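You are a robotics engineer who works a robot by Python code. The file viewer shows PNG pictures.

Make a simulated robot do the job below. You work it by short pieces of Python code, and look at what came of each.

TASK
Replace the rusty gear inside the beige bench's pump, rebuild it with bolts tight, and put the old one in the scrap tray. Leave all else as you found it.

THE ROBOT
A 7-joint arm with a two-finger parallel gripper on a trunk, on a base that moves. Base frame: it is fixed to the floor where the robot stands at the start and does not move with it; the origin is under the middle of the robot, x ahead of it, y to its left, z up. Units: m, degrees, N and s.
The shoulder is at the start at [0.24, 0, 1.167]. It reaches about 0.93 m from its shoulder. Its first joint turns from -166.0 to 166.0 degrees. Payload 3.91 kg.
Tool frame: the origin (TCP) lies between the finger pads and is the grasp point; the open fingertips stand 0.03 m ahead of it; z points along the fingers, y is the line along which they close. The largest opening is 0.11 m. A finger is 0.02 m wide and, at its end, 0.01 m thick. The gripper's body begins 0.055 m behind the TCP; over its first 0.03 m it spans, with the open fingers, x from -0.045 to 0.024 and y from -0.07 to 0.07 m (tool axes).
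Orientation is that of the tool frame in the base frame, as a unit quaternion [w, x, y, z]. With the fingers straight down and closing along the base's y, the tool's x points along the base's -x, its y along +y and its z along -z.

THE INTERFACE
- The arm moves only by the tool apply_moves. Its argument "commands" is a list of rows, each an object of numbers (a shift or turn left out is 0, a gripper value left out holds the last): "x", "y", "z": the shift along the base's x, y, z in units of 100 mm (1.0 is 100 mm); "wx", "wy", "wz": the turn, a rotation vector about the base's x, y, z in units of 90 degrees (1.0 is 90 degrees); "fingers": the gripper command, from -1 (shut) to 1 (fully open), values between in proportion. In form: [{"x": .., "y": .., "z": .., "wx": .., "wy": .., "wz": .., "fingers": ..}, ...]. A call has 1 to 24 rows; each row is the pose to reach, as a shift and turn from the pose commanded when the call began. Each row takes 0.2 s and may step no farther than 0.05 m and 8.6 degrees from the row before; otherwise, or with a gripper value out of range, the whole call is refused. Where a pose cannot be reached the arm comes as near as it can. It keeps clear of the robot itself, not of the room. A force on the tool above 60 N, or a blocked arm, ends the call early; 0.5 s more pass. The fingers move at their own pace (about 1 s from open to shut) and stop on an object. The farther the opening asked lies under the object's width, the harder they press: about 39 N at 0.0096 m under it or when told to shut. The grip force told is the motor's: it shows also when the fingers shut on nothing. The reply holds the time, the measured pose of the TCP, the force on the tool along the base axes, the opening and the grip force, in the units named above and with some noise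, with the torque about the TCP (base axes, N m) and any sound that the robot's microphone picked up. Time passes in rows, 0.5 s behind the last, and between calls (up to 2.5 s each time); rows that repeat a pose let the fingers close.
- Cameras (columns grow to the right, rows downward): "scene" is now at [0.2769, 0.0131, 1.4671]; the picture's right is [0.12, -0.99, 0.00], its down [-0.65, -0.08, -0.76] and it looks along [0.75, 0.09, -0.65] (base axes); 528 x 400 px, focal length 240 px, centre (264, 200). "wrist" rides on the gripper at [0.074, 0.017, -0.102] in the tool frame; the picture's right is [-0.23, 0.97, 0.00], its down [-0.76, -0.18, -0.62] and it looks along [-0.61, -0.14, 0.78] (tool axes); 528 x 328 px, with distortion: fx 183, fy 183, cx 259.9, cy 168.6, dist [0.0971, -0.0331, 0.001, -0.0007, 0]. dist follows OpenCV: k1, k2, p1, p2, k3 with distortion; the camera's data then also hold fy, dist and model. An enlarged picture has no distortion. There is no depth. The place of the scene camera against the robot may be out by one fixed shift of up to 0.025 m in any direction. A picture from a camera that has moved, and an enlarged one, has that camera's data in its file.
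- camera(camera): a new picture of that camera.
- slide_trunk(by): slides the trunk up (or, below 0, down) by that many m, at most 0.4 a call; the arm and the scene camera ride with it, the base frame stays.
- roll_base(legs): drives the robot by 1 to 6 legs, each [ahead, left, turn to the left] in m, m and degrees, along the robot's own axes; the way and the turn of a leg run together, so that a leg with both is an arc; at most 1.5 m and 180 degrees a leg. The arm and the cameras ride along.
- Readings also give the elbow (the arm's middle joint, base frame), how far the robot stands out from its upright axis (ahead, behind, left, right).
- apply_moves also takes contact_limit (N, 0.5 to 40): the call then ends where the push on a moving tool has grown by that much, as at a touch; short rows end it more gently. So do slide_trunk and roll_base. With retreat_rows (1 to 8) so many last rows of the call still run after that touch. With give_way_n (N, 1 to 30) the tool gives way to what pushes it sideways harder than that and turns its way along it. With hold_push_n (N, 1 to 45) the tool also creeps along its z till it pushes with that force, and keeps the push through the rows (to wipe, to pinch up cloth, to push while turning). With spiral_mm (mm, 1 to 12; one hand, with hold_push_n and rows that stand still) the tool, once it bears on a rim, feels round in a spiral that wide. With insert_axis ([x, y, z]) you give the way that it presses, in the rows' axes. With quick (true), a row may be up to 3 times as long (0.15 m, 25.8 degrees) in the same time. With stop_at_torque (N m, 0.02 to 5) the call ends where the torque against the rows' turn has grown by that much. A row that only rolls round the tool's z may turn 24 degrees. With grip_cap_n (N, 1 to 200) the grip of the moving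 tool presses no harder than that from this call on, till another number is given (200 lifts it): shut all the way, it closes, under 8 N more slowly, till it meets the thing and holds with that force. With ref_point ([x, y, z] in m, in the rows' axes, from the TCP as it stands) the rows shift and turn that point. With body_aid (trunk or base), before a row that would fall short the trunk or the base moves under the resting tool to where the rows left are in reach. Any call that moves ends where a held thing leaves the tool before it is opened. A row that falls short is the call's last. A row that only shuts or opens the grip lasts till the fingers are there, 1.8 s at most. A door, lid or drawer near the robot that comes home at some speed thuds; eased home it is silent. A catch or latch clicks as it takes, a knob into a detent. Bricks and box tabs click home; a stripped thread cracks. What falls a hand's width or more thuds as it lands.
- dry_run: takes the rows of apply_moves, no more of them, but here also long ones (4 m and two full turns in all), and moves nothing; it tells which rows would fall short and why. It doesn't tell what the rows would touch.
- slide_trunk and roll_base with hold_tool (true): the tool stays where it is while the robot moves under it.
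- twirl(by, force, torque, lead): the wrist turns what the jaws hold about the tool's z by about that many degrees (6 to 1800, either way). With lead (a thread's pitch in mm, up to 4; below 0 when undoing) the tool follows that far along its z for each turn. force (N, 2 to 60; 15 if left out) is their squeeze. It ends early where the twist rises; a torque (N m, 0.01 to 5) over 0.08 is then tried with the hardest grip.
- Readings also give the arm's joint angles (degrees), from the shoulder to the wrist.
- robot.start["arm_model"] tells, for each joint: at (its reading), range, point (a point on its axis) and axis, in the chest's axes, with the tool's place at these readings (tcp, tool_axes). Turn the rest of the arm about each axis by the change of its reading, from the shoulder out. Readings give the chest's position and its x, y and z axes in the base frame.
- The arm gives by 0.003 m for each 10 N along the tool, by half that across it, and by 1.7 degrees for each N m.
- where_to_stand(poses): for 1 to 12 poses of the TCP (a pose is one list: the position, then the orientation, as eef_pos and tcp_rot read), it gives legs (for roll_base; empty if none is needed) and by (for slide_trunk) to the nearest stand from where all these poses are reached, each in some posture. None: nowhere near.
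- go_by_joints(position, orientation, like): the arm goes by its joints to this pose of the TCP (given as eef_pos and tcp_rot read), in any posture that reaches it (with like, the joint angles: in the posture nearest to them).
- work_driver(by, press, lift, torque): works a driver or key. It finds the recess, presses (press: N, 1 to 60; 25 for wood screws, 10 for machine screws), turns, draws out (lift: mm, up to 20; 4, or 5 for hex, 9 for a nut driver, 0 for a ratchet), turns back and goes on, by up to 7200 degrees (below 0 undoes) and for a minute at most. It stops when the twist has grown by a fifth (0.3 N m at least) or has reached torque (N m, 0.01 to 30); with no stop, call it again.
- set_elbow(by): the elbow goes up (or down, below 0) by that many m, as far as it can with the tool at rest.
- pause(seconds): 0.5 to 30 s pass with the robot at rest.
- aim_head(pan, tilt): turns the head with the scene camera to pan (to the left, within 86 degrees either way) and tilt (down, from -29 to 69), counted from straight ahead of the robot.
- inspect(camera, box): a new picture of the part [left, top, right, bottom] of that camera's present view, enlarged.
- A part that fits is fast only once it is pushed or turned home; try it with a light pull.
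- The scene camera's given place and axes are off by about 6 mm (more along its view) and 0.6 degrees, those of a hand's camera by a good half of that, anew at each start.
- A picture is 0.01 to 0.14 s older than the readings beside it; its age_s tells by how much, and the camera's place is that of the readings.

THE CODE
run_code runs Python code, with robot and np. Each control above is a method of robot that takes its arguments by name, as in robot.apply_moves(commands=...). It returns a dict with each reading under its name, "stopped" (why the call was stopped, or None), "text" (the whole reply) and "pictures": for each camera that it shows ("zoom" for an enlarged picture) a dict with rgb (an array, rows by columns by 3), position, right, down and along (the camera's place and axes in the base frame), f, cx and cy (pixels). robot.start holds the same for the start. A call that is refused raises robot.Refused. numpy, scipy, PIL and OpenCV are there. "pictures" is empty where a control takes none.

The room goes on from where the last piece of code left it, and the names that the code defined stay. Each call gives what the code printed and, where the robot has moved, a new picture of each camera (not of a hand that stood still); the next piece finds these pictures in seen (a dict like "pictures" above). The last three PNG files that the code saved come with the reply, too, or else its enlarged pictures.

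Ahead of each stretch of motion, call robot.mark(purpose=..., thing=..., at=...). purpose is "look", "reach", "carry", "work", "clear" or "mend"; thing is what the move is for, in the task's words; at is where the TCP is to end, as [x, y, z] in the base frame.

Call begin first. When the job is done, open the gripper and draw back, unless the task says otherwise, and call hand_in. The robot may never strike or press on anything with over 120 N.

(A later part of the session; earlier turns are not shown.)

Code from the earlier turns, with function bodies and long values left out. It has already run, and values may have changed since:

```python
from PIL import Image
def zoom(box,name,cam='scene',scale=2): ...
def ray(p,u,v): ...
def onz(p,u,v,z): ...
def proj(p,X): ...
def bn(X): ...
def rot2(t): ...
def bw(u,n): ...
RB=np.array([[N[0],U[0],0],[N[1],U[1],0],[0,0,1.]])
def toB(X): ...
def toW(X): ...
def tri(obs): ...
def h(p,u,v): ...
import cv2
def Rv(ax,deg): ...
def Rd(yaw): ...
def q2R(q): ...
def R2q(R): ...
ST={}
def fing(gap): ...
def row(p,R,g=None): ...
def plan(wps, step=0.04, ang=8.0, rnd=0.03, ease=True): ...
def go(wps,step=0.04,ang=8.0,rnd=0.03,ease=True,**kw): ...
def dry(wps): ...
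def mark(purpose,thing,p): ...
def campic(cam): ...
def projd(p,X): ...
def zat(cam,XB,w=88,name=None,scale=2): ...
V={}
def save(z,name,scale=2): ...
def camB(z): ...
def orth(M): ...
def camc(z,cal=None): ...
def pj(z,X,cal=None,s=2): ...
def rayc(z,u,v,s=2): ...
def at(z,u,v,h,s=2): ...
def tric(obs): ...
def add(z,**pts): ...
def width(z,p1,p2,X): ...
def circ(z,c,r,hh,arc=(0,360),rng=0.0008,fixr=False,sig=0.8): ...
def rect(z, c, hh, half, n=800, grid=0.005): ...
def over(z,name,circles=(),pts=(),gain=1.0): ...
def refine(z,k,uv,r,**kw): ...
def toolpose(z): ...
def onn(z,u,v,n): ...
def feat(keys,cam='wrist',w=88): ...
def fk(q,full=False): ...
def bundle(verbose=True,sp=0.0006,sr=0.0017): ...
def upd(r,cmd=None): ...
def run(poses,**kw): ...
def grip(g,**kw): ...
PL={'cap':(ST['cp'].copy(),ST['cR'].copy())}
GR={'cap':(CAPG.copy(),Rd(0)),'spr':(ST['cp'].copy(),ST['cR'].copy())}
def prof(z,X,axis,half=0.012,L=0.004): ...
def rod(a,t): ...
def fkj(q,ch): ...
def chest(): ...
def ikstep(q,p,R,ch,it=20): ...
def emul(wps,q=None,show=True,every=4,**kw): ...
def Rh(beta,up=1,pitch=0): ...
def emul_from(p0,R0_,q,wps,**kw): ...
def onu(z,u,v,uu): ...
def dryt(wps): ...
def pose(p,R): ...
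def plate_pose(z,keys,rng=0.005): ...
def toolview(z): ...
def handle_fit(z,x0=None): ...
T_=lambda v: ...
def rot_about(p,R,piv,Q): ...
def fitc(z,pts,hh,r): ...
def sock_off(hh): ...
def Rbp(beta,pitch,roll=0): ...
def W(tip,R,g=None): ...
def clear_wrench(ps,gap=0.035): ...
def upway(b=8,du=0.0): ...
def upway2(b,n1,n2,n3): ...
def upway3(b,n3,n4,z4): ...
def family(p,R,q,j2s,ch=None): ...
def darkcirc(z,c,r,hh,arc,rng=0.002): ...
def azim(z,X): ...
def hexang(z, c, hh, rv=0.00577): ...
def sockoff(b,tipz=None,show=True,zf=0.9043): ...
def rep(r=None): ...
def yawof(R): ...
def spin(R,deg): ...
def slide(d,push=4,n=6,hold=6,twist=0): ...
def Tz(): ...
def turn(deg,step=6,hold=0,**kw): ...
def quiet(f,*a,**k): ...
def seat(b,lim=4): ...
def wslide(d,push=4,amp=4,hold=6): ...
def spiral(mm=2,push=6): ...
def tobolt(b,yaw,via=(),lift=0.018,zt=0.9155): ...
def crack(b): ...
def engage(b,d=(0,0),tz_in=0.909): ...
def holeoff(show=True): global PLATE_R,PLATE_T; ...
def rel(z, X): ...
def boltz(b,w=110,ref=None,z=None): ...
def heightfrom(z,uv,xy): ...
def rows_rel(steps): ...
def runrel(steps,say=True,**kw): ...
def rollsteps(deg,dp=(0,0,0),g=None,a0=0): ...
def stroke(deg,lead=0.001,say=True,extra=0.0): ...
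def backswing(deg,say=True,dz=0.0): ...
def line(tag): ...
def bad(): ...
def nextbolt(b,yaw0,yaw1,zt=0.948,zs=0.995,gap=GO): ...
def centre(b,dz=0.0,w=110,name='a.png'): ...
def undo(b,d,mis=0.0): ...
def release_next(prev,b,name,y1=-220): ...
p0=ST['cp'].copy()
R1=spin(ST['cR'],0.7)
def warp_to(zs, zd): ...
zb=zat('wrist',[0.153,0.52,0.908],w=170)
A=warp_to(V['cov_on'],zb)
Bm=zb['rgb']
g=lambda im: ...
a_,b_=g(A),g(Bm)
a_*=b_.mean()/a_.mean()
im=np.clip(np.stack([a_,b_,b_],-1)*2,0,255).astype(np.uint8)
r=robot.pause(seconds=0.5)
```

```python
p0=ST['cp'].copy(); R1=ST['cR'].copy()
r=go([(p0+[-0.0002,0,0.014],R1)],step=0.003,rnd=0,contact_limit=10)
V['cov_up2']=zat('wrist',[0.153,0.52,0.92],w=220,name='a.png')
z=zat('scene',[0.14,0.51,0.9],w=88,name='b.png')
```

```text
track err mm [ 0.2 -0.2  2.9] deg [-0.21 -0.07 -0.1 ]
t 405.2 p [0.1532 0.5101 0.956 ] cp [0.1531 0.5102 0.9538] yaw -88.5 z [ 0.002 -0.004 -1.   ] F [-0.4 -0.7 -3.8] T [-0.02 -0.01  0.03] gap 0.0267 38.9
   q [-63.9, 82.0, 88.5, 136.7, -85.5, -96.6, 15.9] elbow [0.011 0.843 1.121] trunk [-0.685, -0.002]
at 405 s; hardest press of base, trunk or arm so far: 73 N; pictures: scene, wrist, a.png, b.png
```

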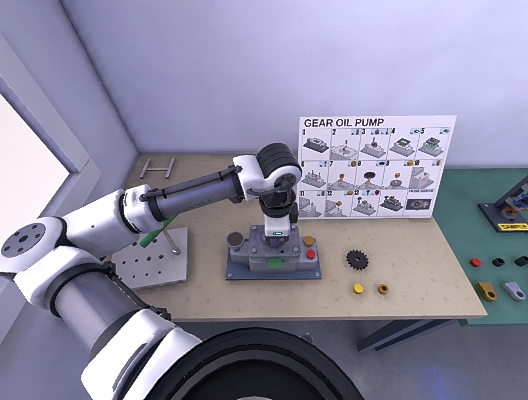

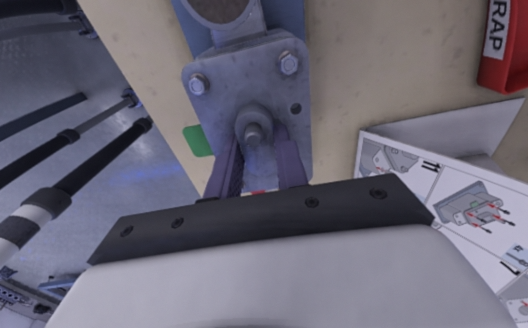

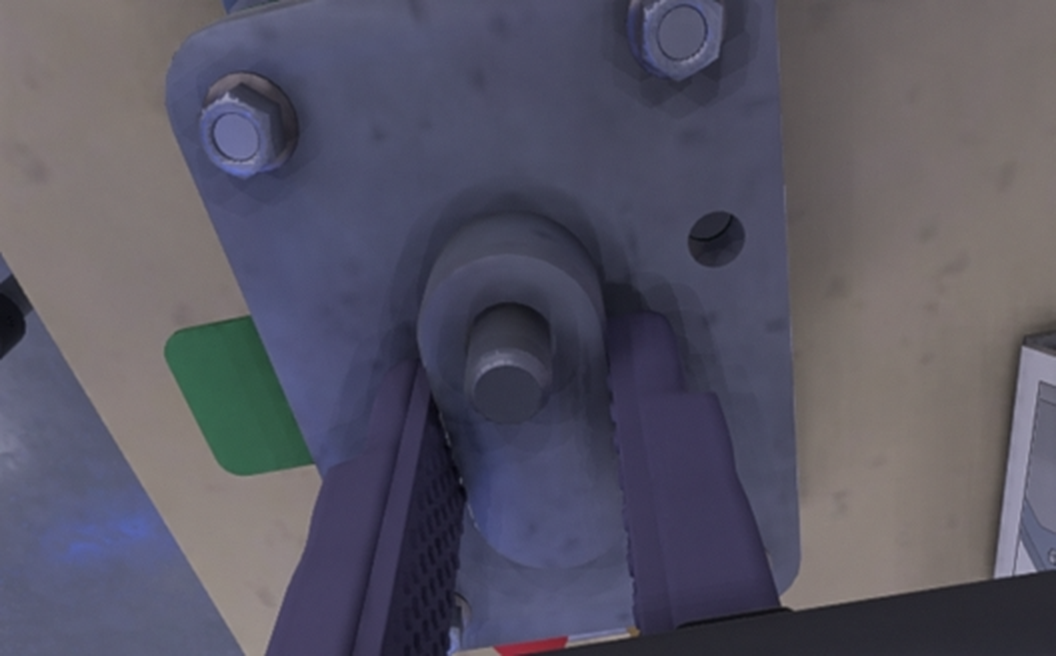

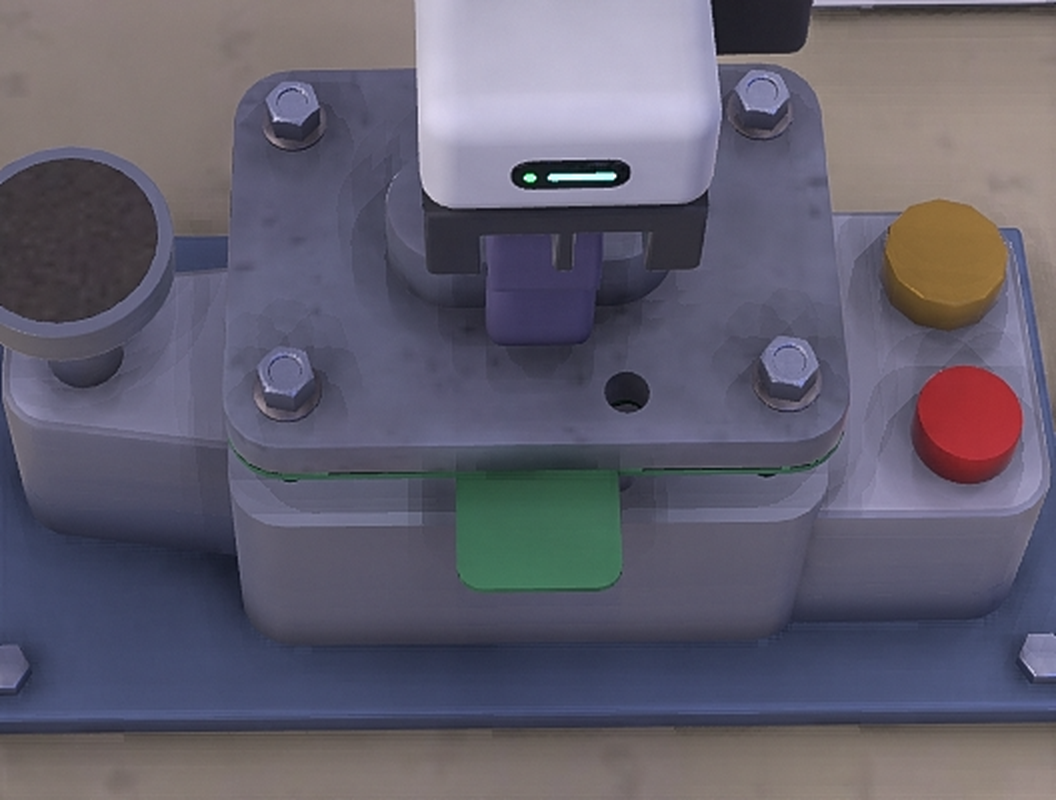

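```python
R1=Rd(-88.5)
mark('carry','pump cover',[0.305,0.575,0.868])
wps=[([0.1532,0.5103,0.985],R1),([0.1532,0.5103,1.035],R1),([0.305,0.575,1.02],R1),([0.305,0.575,0.884],R1)]
print(dryt(wps) if False else '')
r=go(wps[:1],step=0.012,ease=False)
V['cov_up3']=zat('wrist',[0.153,0.52,0.95],w=220,name='a.png')
print(np.array(r['force'])@RB)
if not r['stopped'] and r['force'][2]>-7:
    r=go(wps[1:],step=0.025,rnd=0.02)
    V['cov_hov']=zat('wrist',[0.305,0.585,0.86],w=220,name='a.png')
    z=zat('scene',[0.153,0.51,0.89],w=66,name='b.png')
    z=zat('scene',[0.3,0.57,0.85],w=110,name='c.png')
```

```text
track err mm [ 0.8 -2.   3.5] deg [ 0.33 -0.05  0.06]
t 406.3 p [0.154  0.5083 0.9885] cp [0.1534 0.5098 0.9859] yaw -88.4 z [ 0.001  0.006 -1.   ] F [-0.4  0.  -3.2] T [ 0.01  0.04 -0.02] gap 0.0267 38.7
   q [-62.8, 84.1, 83.2, 136.6, -90.6, -99.3, 15.0] elbow [0.018 0.842 1.137] trunk [-0.685, -0.002]
[-0.3606  0.0007 -3.2   ]
   track err mm [-0.  -1.4  4.1] deg [ 0.18 -0.   -0.11]
t 409.9 p [0.305  0.5736 0.8881] cp [0.305  0.5746 0.885 ] yaw -88.6 z [ 0.     0.003 -1.   ] F [-0.5 -0.5 -5.4] T [-0.04  0.01  0.02] gap 0.0267 38.5
   q [-58.2, 80.9, 94.1, 106.0, -79.9, -88.8, 40.2] elbow [0.041 0.822 1.11 ] trunk [-0.685, -0.002]
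at 410 s; hardest press of base, trunk or arm so far: 73 N; pictures: scene, wrist, a.png, b.png, c.png
```

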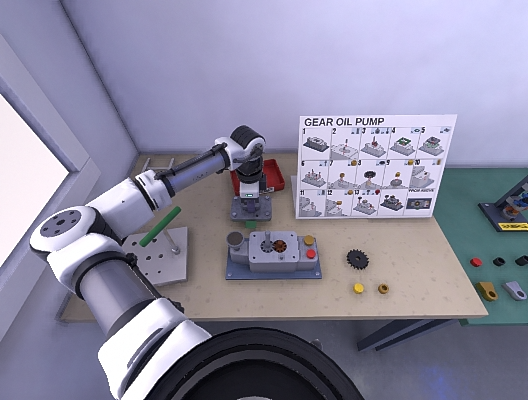

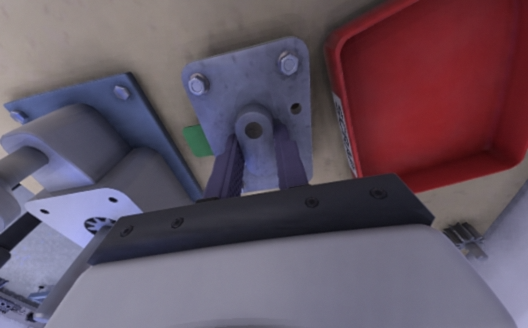

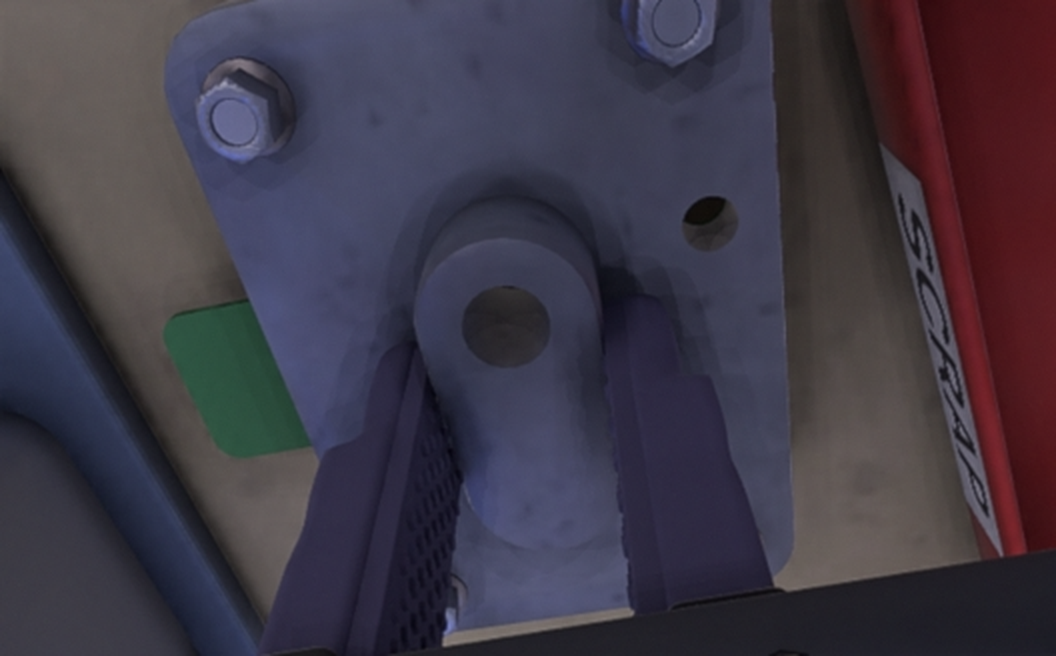

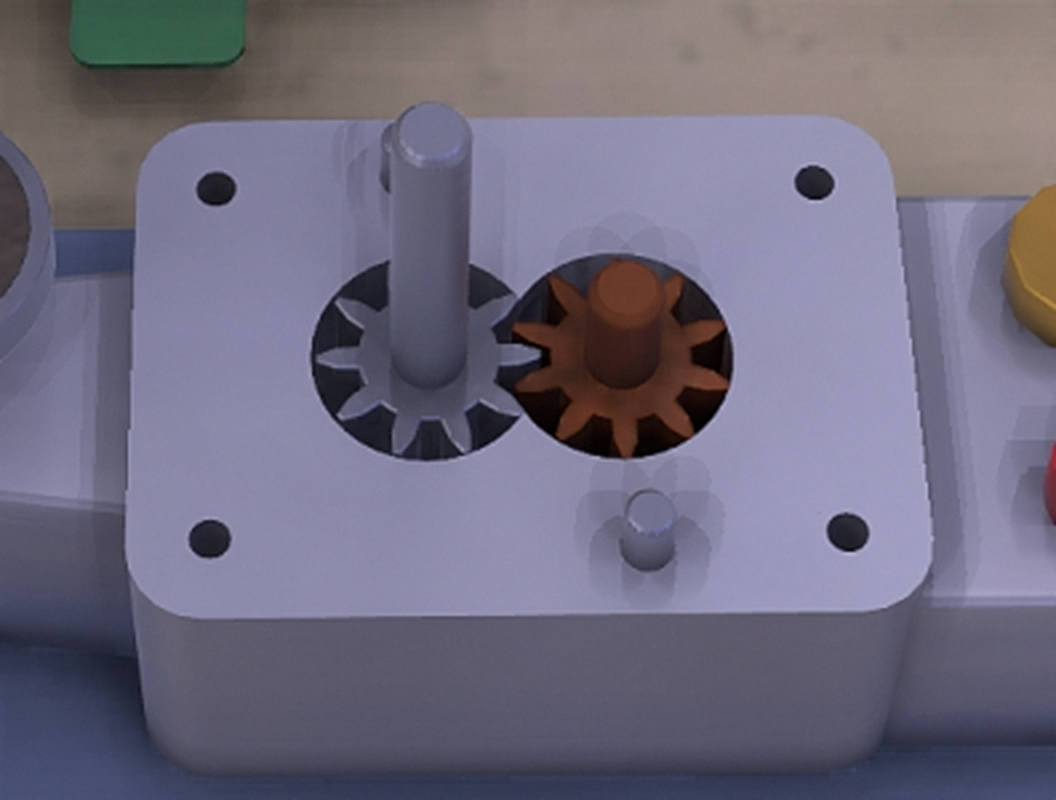

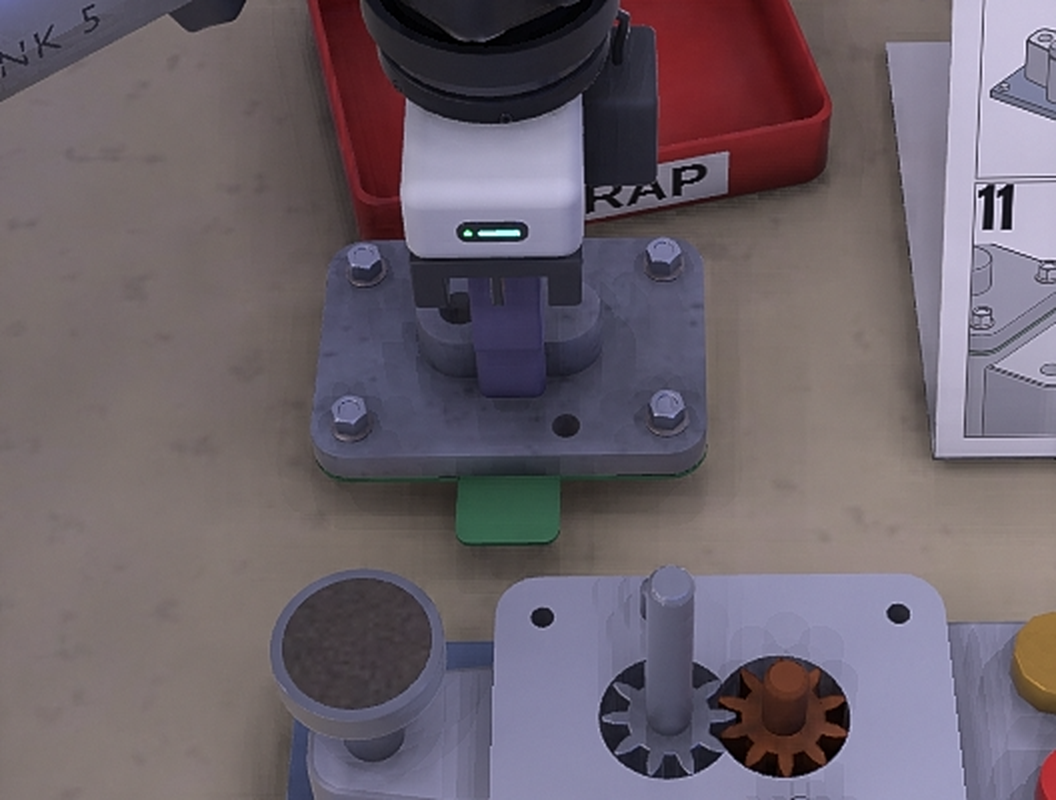

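```python
ST['cp']=ST['cp']+0.8*(ST['p']-ST['cp'])
V['open_scene']=zat('scene',[0.153,0.51,0.89],w=66)
p0=ST['cp'].copy()
r=go([(np.r_[p0[:2],0.864],None)],step=0.005,contact_limit=5)
V['cov_set']=zat('wrist',[0.305,0.585,0.84],w=220,name='a.png')
z=zat('scene',[0.3,0.57,0.84],w=66,name='c.png')
```

```text
t 411.7 p [0.3053 0.5766 0.8666] cp [0.305  0.5738 0.8666] yaw -88.5 z [-0.001  0.005 -1.   ] F [ 0.3 -0.3 -4.8] T [-0.05  0.02 -0.01] gap 0.0267 39.1
   q [-58.2, 79.5, 96.3, 105.2, -78.1, -87.0, 40.6] elbow [0.039 0.819 1.099] trunk [-0.683, -0.001]
   >> stopped in row 6: the force on the tool changed by as much as was asked; the commanded pose now lies on the row's line, as far along as the tool got
at 412 s; hardest press of base, trunk or arm so far: 73 N; pictures: scene, wrist, a.png, c.png
```

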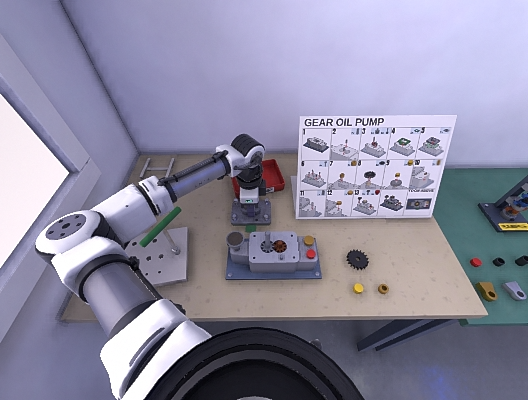

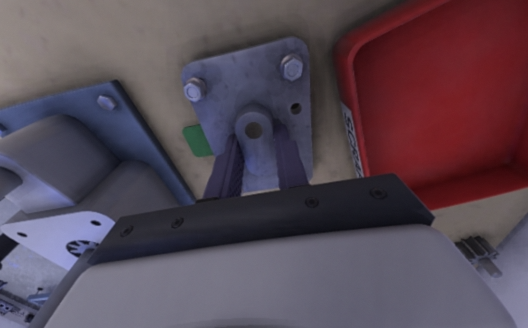

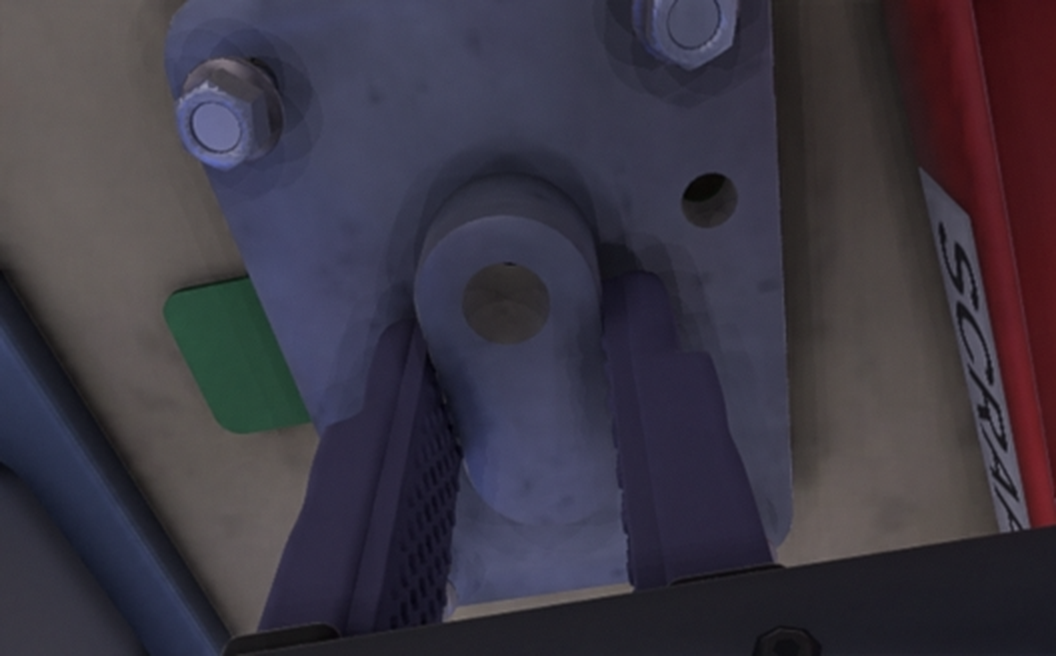

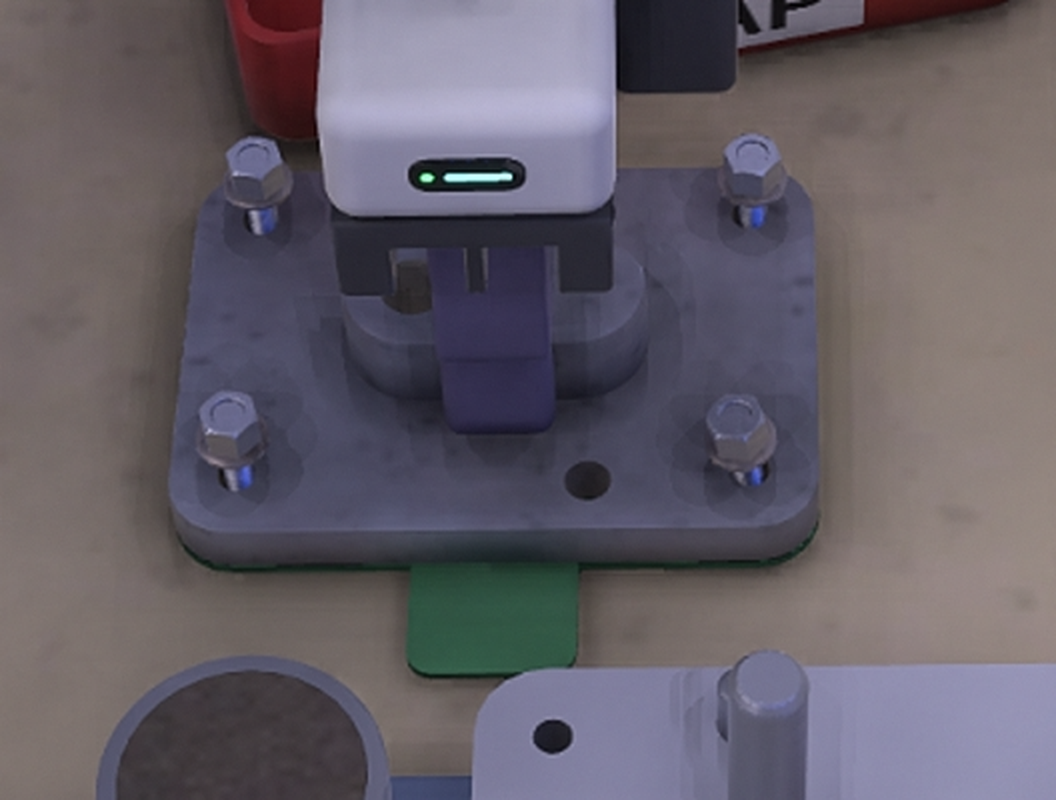

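```python
V['ng1']=zat('wrist',[0.554,0.353,0.85],w=88,name='a.png')
V['ng1w']=zat('wrist',[0.554,0.38,0.87],w=200,name='b.png')
V['open2']=zat('scene',[0.153,0.505,0.89],w=44,name='c.png')
print(V['ng1']['f'],V['ng1']['cx'],V['ng1']['cy'],camc(V['ng1']))
print([k for k in V.keys()])
```

```text
1084.6 -998.7 -374.3 (array([0.3225, 0.6506, 0.9716]), array([[ 0.979 , -0.156 , -0.1312],
       [-0.2038, -0.7696, -0.6051],
       [-0.0066,  0.6191, -0.7853]]))
['s_plate', 's_pump', 's_wr', 's_fing0', 'w0_plate', 'w0_pump', 'w0_f1', 'w0_f2', 'w1_pump', 's_fing1', 's_H', 'w2_a', 'w2_b', 'w2_c', 'w3_f', 'w4_a', 'cap_set', 'w5_a', 'spr_on', 'spr_up', 'spr_set', 'w6_a', 'spc_on', 'spc_up', 'spc_set', 'w7_a', 's7', 'w8', 's8', 's9', 'w9', 's10', 'w10', 's11', 's11b', 's12', 'w12', 's13', 's13b', 'w13', 's14', 's14b', 's15', 's15b', 's16', 's17', 'w17', 's18', 'w19', 's19', 'w20', 's20', 's21', 'w21', 's22', 's23', 'w23', 'w30', 's30', 'w31', 'w32', 'w33', 'w34', 'w35', 'w36', 'w40', 'cov_pre', 'cov_on', 'cov_up1', 'cov_up2', 'cov_up3', 'cov_hov', 'open_scene', 'cov_set', 'ng1', 'ng1w', 'open2']
at 412 s; hardest press of base, trunk or arm so far: 73 N; pictures: a.png, b.png, c.png
```

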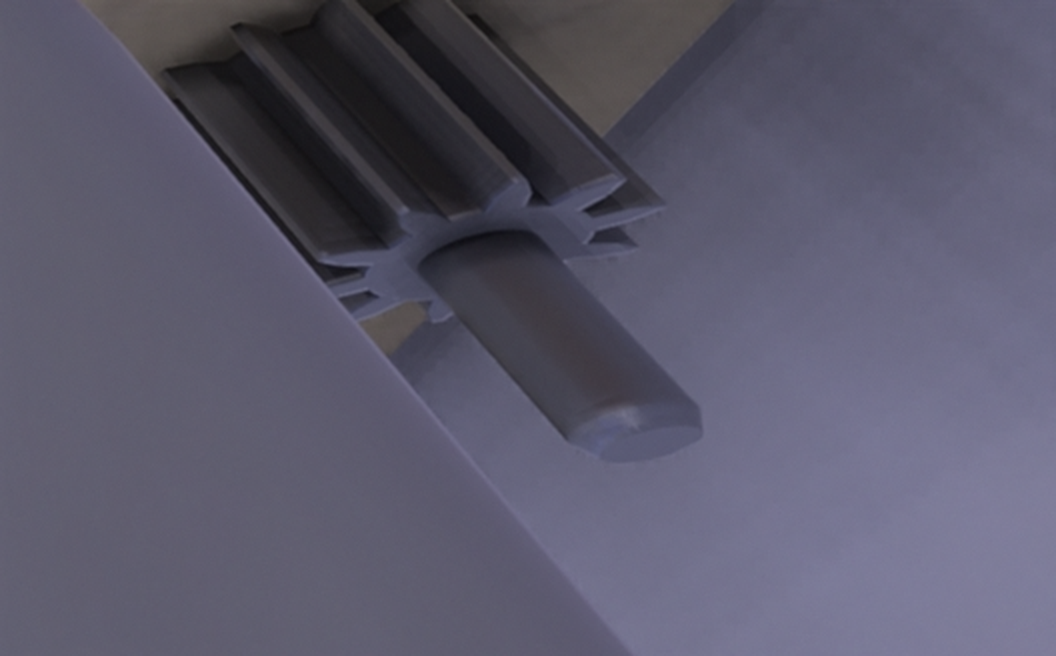

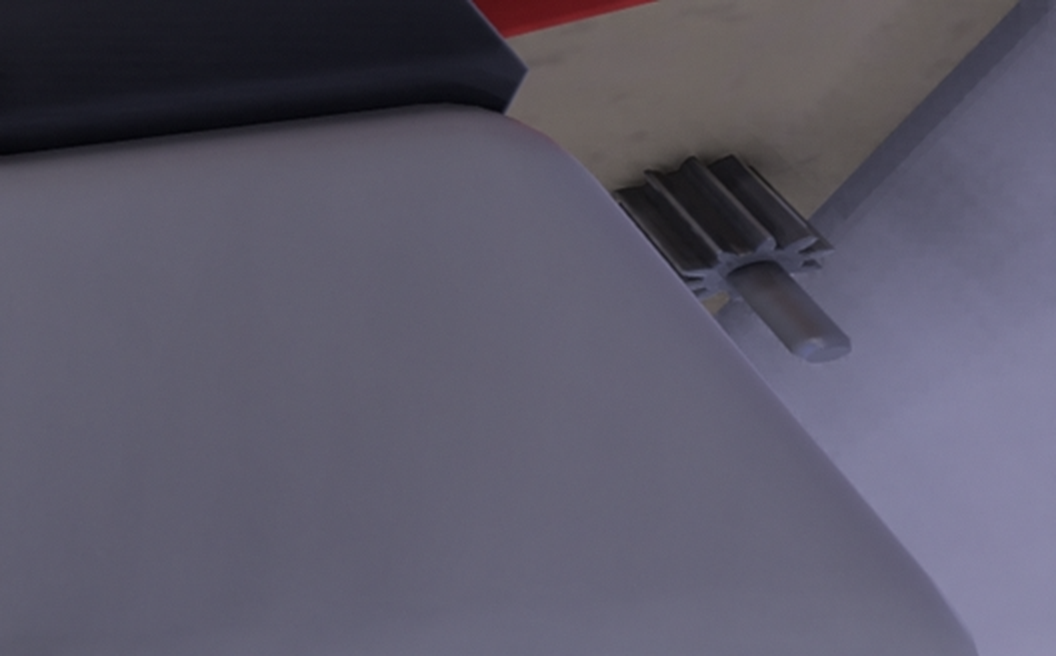

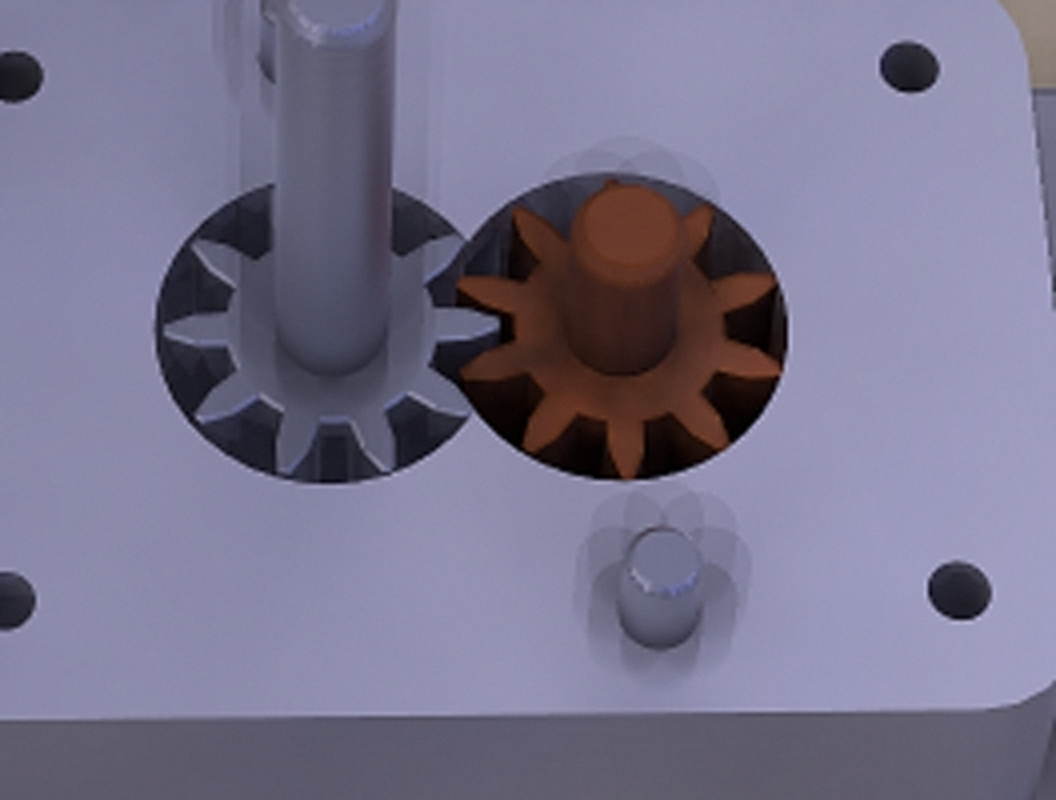

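```python
z=V['open2']; zh=0.8905
for nm,(u,v) in dict(BLh=(14,76),BRh=(910,67),FLh=(4,600),FRh=(959,590),pockR=(789,325),pockF=(622,480),pockB=(620,173),dpL=(155,328),dpF=(330,484),dow=(660,615)).items():
    print(nm,at(z,u,v,zh).round(4))
print('idler top',onn(z,625,224,0.1533))
print('dowel top',onn(z,663,560,0.1207))
z=V['ng1']
print('spare: bottom tips',[at(z,u,v,0.8225).round(4) for u,v in [(166,70),(237,25),(338,-5)]])
```

```text
BLh [0.1846 0.5606 0.8905]
BRh [0.186  0.4629 0.8905]
FLh [0.1228 0.56   0.8905]
FRh [0.1241 0.4623 0.8905]
pockR [0.1544 0.4779 0.8905]
pockF [0.1364 0.4963 0.8905]
pockB [0.1727 0.4951 0.8905]
dpL [0.1539 0.5449 0.8905]
dpF [0.1359 0.5266 0.8905]
dow [0.1213 0.493  0.8905]
idler top [0.1533 0.4965 0.9136]
dowel top [0.1207 0.4935 0.9039]
spare: bottom tips [array([0.5325, 0.3572, 0.8225]), array([0.5369, 0.3663, 0.8225]), array([0.5459, 0.371 , 0.8225])]
at 412 s; hardest press of base, trunk or arm so far: 73 N; pictures: none, as the robot has not moved
```

```python
ST['K']=0.5
p0=ST['p'].copy(); R1=ST['cR'].copy()
mark('clear','pump cover',[0.305,0.575,0.93])
PL['cov']=(ST['p'].copy(),ST['R'].copy())
r=run([(ST['cp']-[0,0,0.001],R1,None),(ST['cp']-[0,0,0.001],R1,0.042)])
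V['cov_rel']=zat('wrist',[0.305,0.585,0.84],w=220,name='a.png')
IDL=np.array([0.1534,0.4953])
mark('reach','rusty gear',[*IDL,0.925])
R1=Rd(-89.2)
r=go([([0.305,0.575,0.90],R1,0.042),([0.29,0.565,0.985],R1,0.026),([0.20,0.495,1.0],R1),([*IDL,0.995],R1),([*IDL,0.952],R1)],step=0.035,rnd=0.025)
V['old_hov']=zat('wrist',[0.1534,0.505,0.895],w=150,name='b.png')
z=zat('scene',[0.3,0.57,0.84],w=66,name='c.png')
```

```text
track err mm [-1.   2.   1.6] deg [ 0.16  0.02 -0.07]
t 413.2 p [0.304  0.5758 0.8672] cp [0.3045 0.5748 0.8664] yaw -88.6 z [-0.     0.004 -1.   ] F [0.7 0.2 0.8] T [0.01 0.02 0.01] gap 0.0424 0.1
   q [-58.3, 79.5, 96.2, 105.4, -78.2, -87.1, 40.5] elbow [0.039 0.819 1.099] trunk [-0.683, -0.001]
   track err mm [-0.4  0.5  2.3] deg [0.16 0.13 0.15]
t 415.6 p [0.153  0.4958 0.9543] cp [0.1532 0.4956 0.9531] yaw -89.1 z [-0.002  0.003 -1.   ] F [-0.7 -0.5 -0.1] T [ 0.01 -0.03 -0.03] gap 0.0256 0.1
   q [-61.1, 84.6, 89.9, 136.2, -86.4, -94.2, 14.0] elbow [0.03  0.835 1.136] trunk [-0.683, -0.001]
at 416 s; hardest press of base, trunk or arm so far: 73 N; pictures: scene, wrist, a.png, b.png, c.png
```

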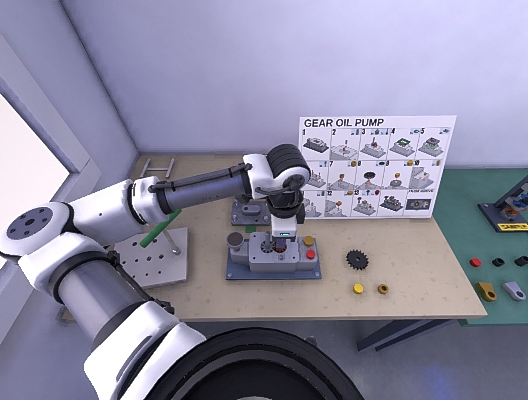

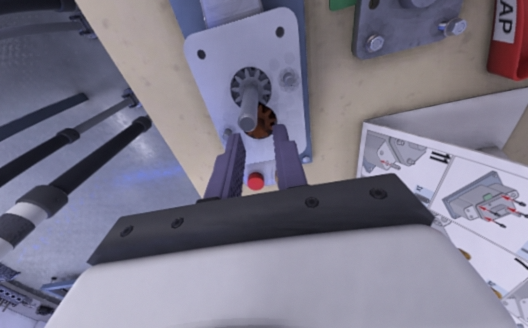

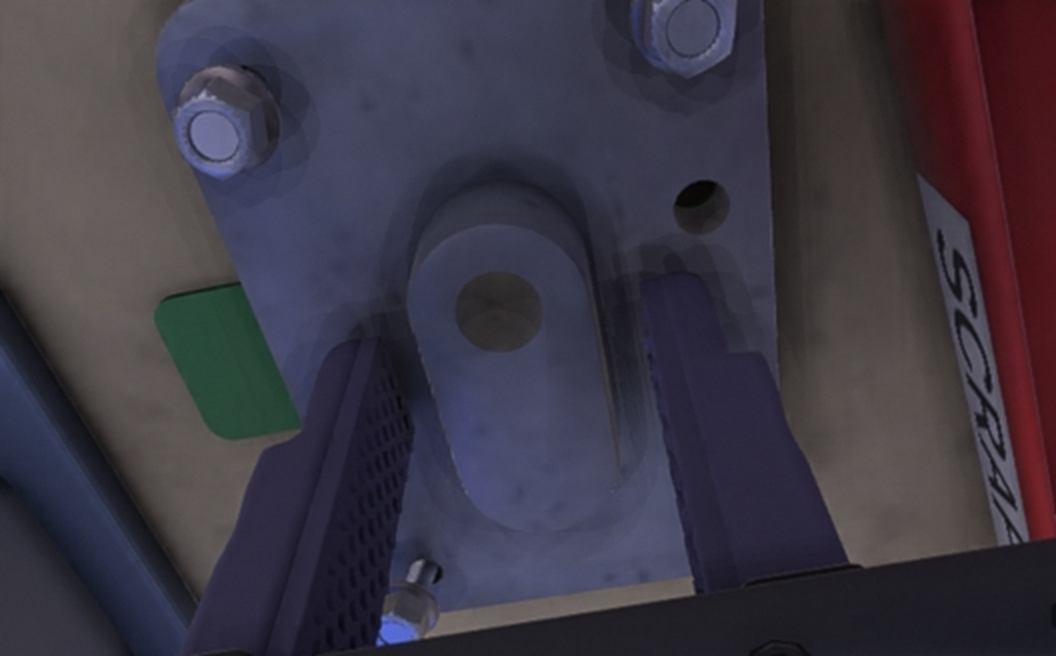

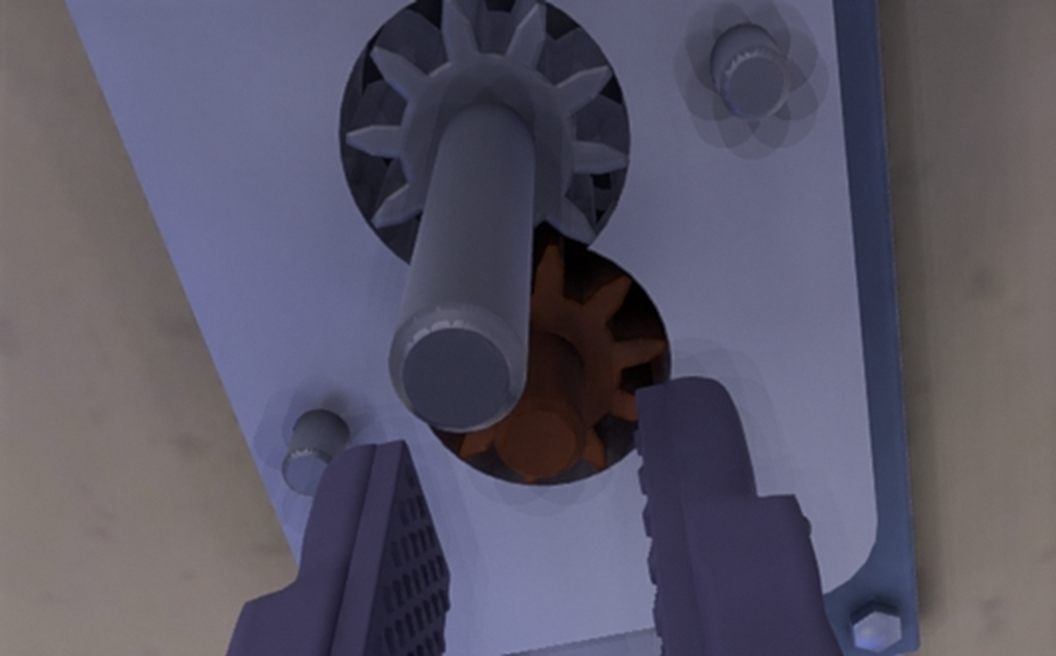

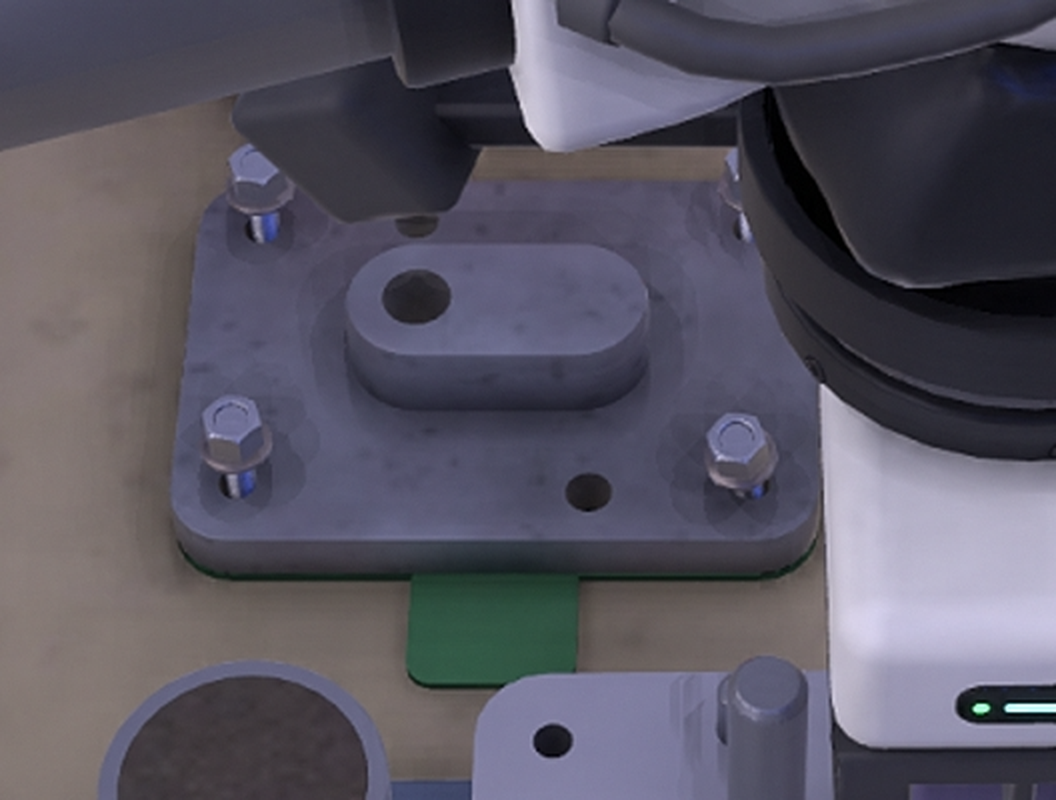

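```python
z=V['old_hov']
X,e=tric([(z,538,441),(V['open2'],625,224)]); print('idler top',X,e)
X,e=tric([(z,456,378),(V['open_scene'],433,129)]); print('drive top',X,e)
X,e=tric([(z,754,86)]+[(V['open_scene'],650,510)]) if False else (None,None)
for hh in (0.914,):
    P=at(z,538,441,hh); print(P,rel(z,P)*1e3)
for nm,c,arc in (('idler pocket',IDL,(-150,40)),('drive pocket',[0.153,0.5255],(-30,210))):
    c2,r2,q=circ(z,c,0.0187,0.8905,arc=arc,rng=0.0015); print(nm,c2,r2,q,rel(z,c2)*1e3)
over(z,'a.png',circles=[([*IDL,0.8905],0.0187),([0.153,0.5255,0.8905],0.0187)],gain=1.6)
am=robot.start['arm_model']; print(am)
```

```text
idler top [0.1539 0.4962 0.9128] [0.3, 0.3]
drive top [0.154  0.5262 0.958 ] [0.4, 0.4]
[0.1542 0.4965 0.914 ] [0.1101 0.7185]
idler pocket [0.154  0.4951 0.8905] 0.017932489493146624 3.215226412761735e-05 [-0.0655 -0.7996]
drive pocket [0.1536 0.5254 0.8905] 0.017984625324632283 9.375446950010601e-06 [-0.4819 29.4634]
{'at': [-98.12, 110.16, 74.96, 113.66, -114.51, -94.86, -19.28], 'range': [[-164.0, 164.0], [-66.0, 124.0], [-147.0, 147.0], [2.0, 147.0], [-164.0, 164.0], [-115.0, 115.0], [-172.0, 172.0]], 'point': [[0.1, 0.0, 0.1], [0.1, 0.0, 0.0], [0.0857, 0.1004, 0.0372], [0.0864, 0.3362, 0.1327], [0.2042, 0.329, 0.157], [0.4345, 0.2485, 0.1778], [0.4345, 0.2485, 0.1078]], 'axis': [[0.0, 0.0, -1.0], [0.99, 0.1412, 0.0], [-0.1326, 0.9293, 0.3446], [0.2098, 0.3661, -0.9066], [0.9405, -0.329, 0.0848], [-0.3302, -0.9439, -0.0001], [0.0001, 0.0001, -1.0]], 'slides': [False, False, False, False, False, False, False], 'tcp': [0.4345, 0.2485, -0.0272], 'tool_axes': [[-1.0, 0.0, -0.0001], [0.0, 1.0, 0.0001], [0.0001, 0.0001, -1.0]]}
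at 416 s; hardest press of base, trunk or arm so far: 73 N; pictures: a.png
```

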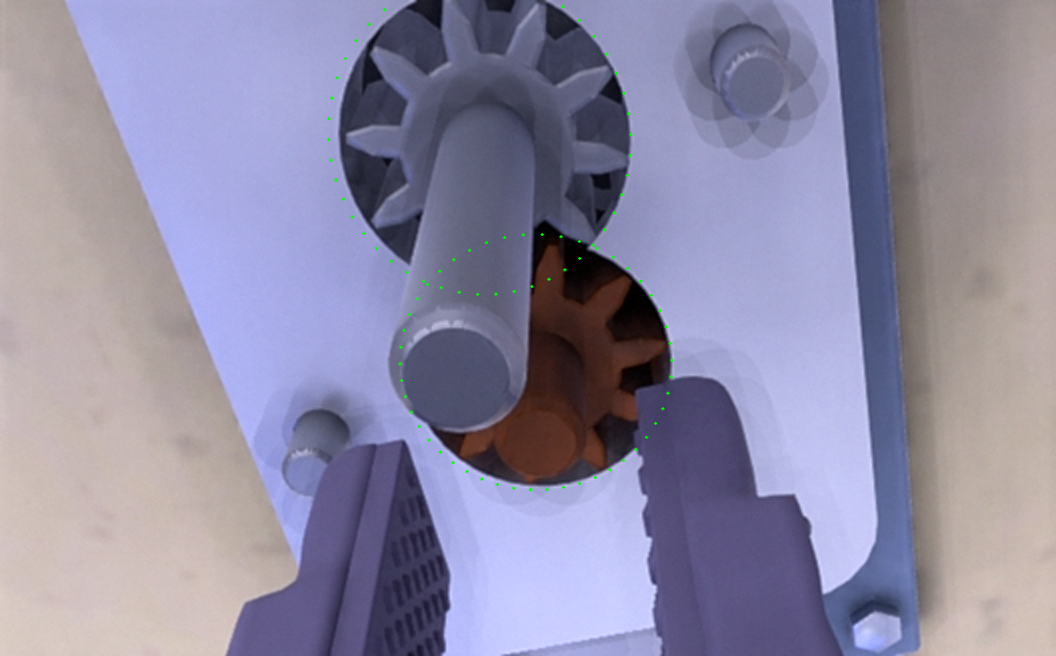

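```python
ST['K']=0.4
p0=ST['cp'].copy(); R1=Rd(-89.2)
r=go([(np.r_[p0[:2],0.924],R1,0.022)],step=0.015)
r=grip(0.0)
GR['old']=(ST['p'].copy(),ST['R'].copy())
V['old_on']=zat('wrist',[0.1534,0.505,0.895],w=150,name='a.png')
mark('carry','rusty gear',[0.45,0.55,0.89])
p0=ST['cp'].copy()
r=go([(p0+[0,0,0.034],None)],step=0.005,contact_limit=18)
V['old_up']=zat('wrist',[0.1534,0.505,0.91],w=150,name='b.png')
z=zat('scene',[0.153,0.5,0.9],w=66,name='c.png')
```

```text
track err mm [-0.4  0.8  0.7] deg [-0.04  0.05 -0.09]
t 416.9 p [0.1528 0.4963 0.9247] cp [0.1531 0.4959 0.9243] yaw -89.3 z [-0.001 -0.001 -1.   ] F [-0.7 -0.9  0.8] T [0.   0.   0.01] gap 0.0224 0.0
   q [-61.7, 82.5, 94.4, 135.9, -81.7, -92.4, 14.8] elbow [0.026 0.832 1.118] trunk [-0.683, -0.001]
   track err mm [-0.2  0.4  0.3] deg [-0.06  0.11 -0.05]
t 417.7 p [0.1529 0.4963 0.9246] cp [0.153  0.496  0.9244] yaw -89.3 z [-0.002 -0.001 -1.   ] F [-0.1  0.6  0.1] T [ 0.01 -0.01  0.  ] gap 0.0111 39.0
   q [-61.7, 82.5, 94.4, 135.9, -81.7, -92.4, 14.8] elbow [0.026 0.832 1.118] trunk [-0.683, -0.001]
   >> mean force: [0.3, 0.09, 0.03]
   track err mm [ 0.7 -0.2 -0.4] deg [-0.01 -0.01  0.01]
t 419.7 p [0.1537 0.4958 0.958 ] cp [0.1533 0.496  0.9582] yaw -89.2 z [-0.001 -0.001 -1.   ] F [-0.5  0.1 -1.6] T [-0.03  0.04 -0.03] gap 0.011 38.3
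   q [-61.2, 85.1, 89.1, 136.3, -87.3, -94.2, 14.2] elbow [0.029 0.835 1.138] trunk [-0.683, -0.001]
at 420 s; hardest press of base, trunk or arm so far: 73 N; pictures: scene, wrist, a.png, b.png, c.png
```

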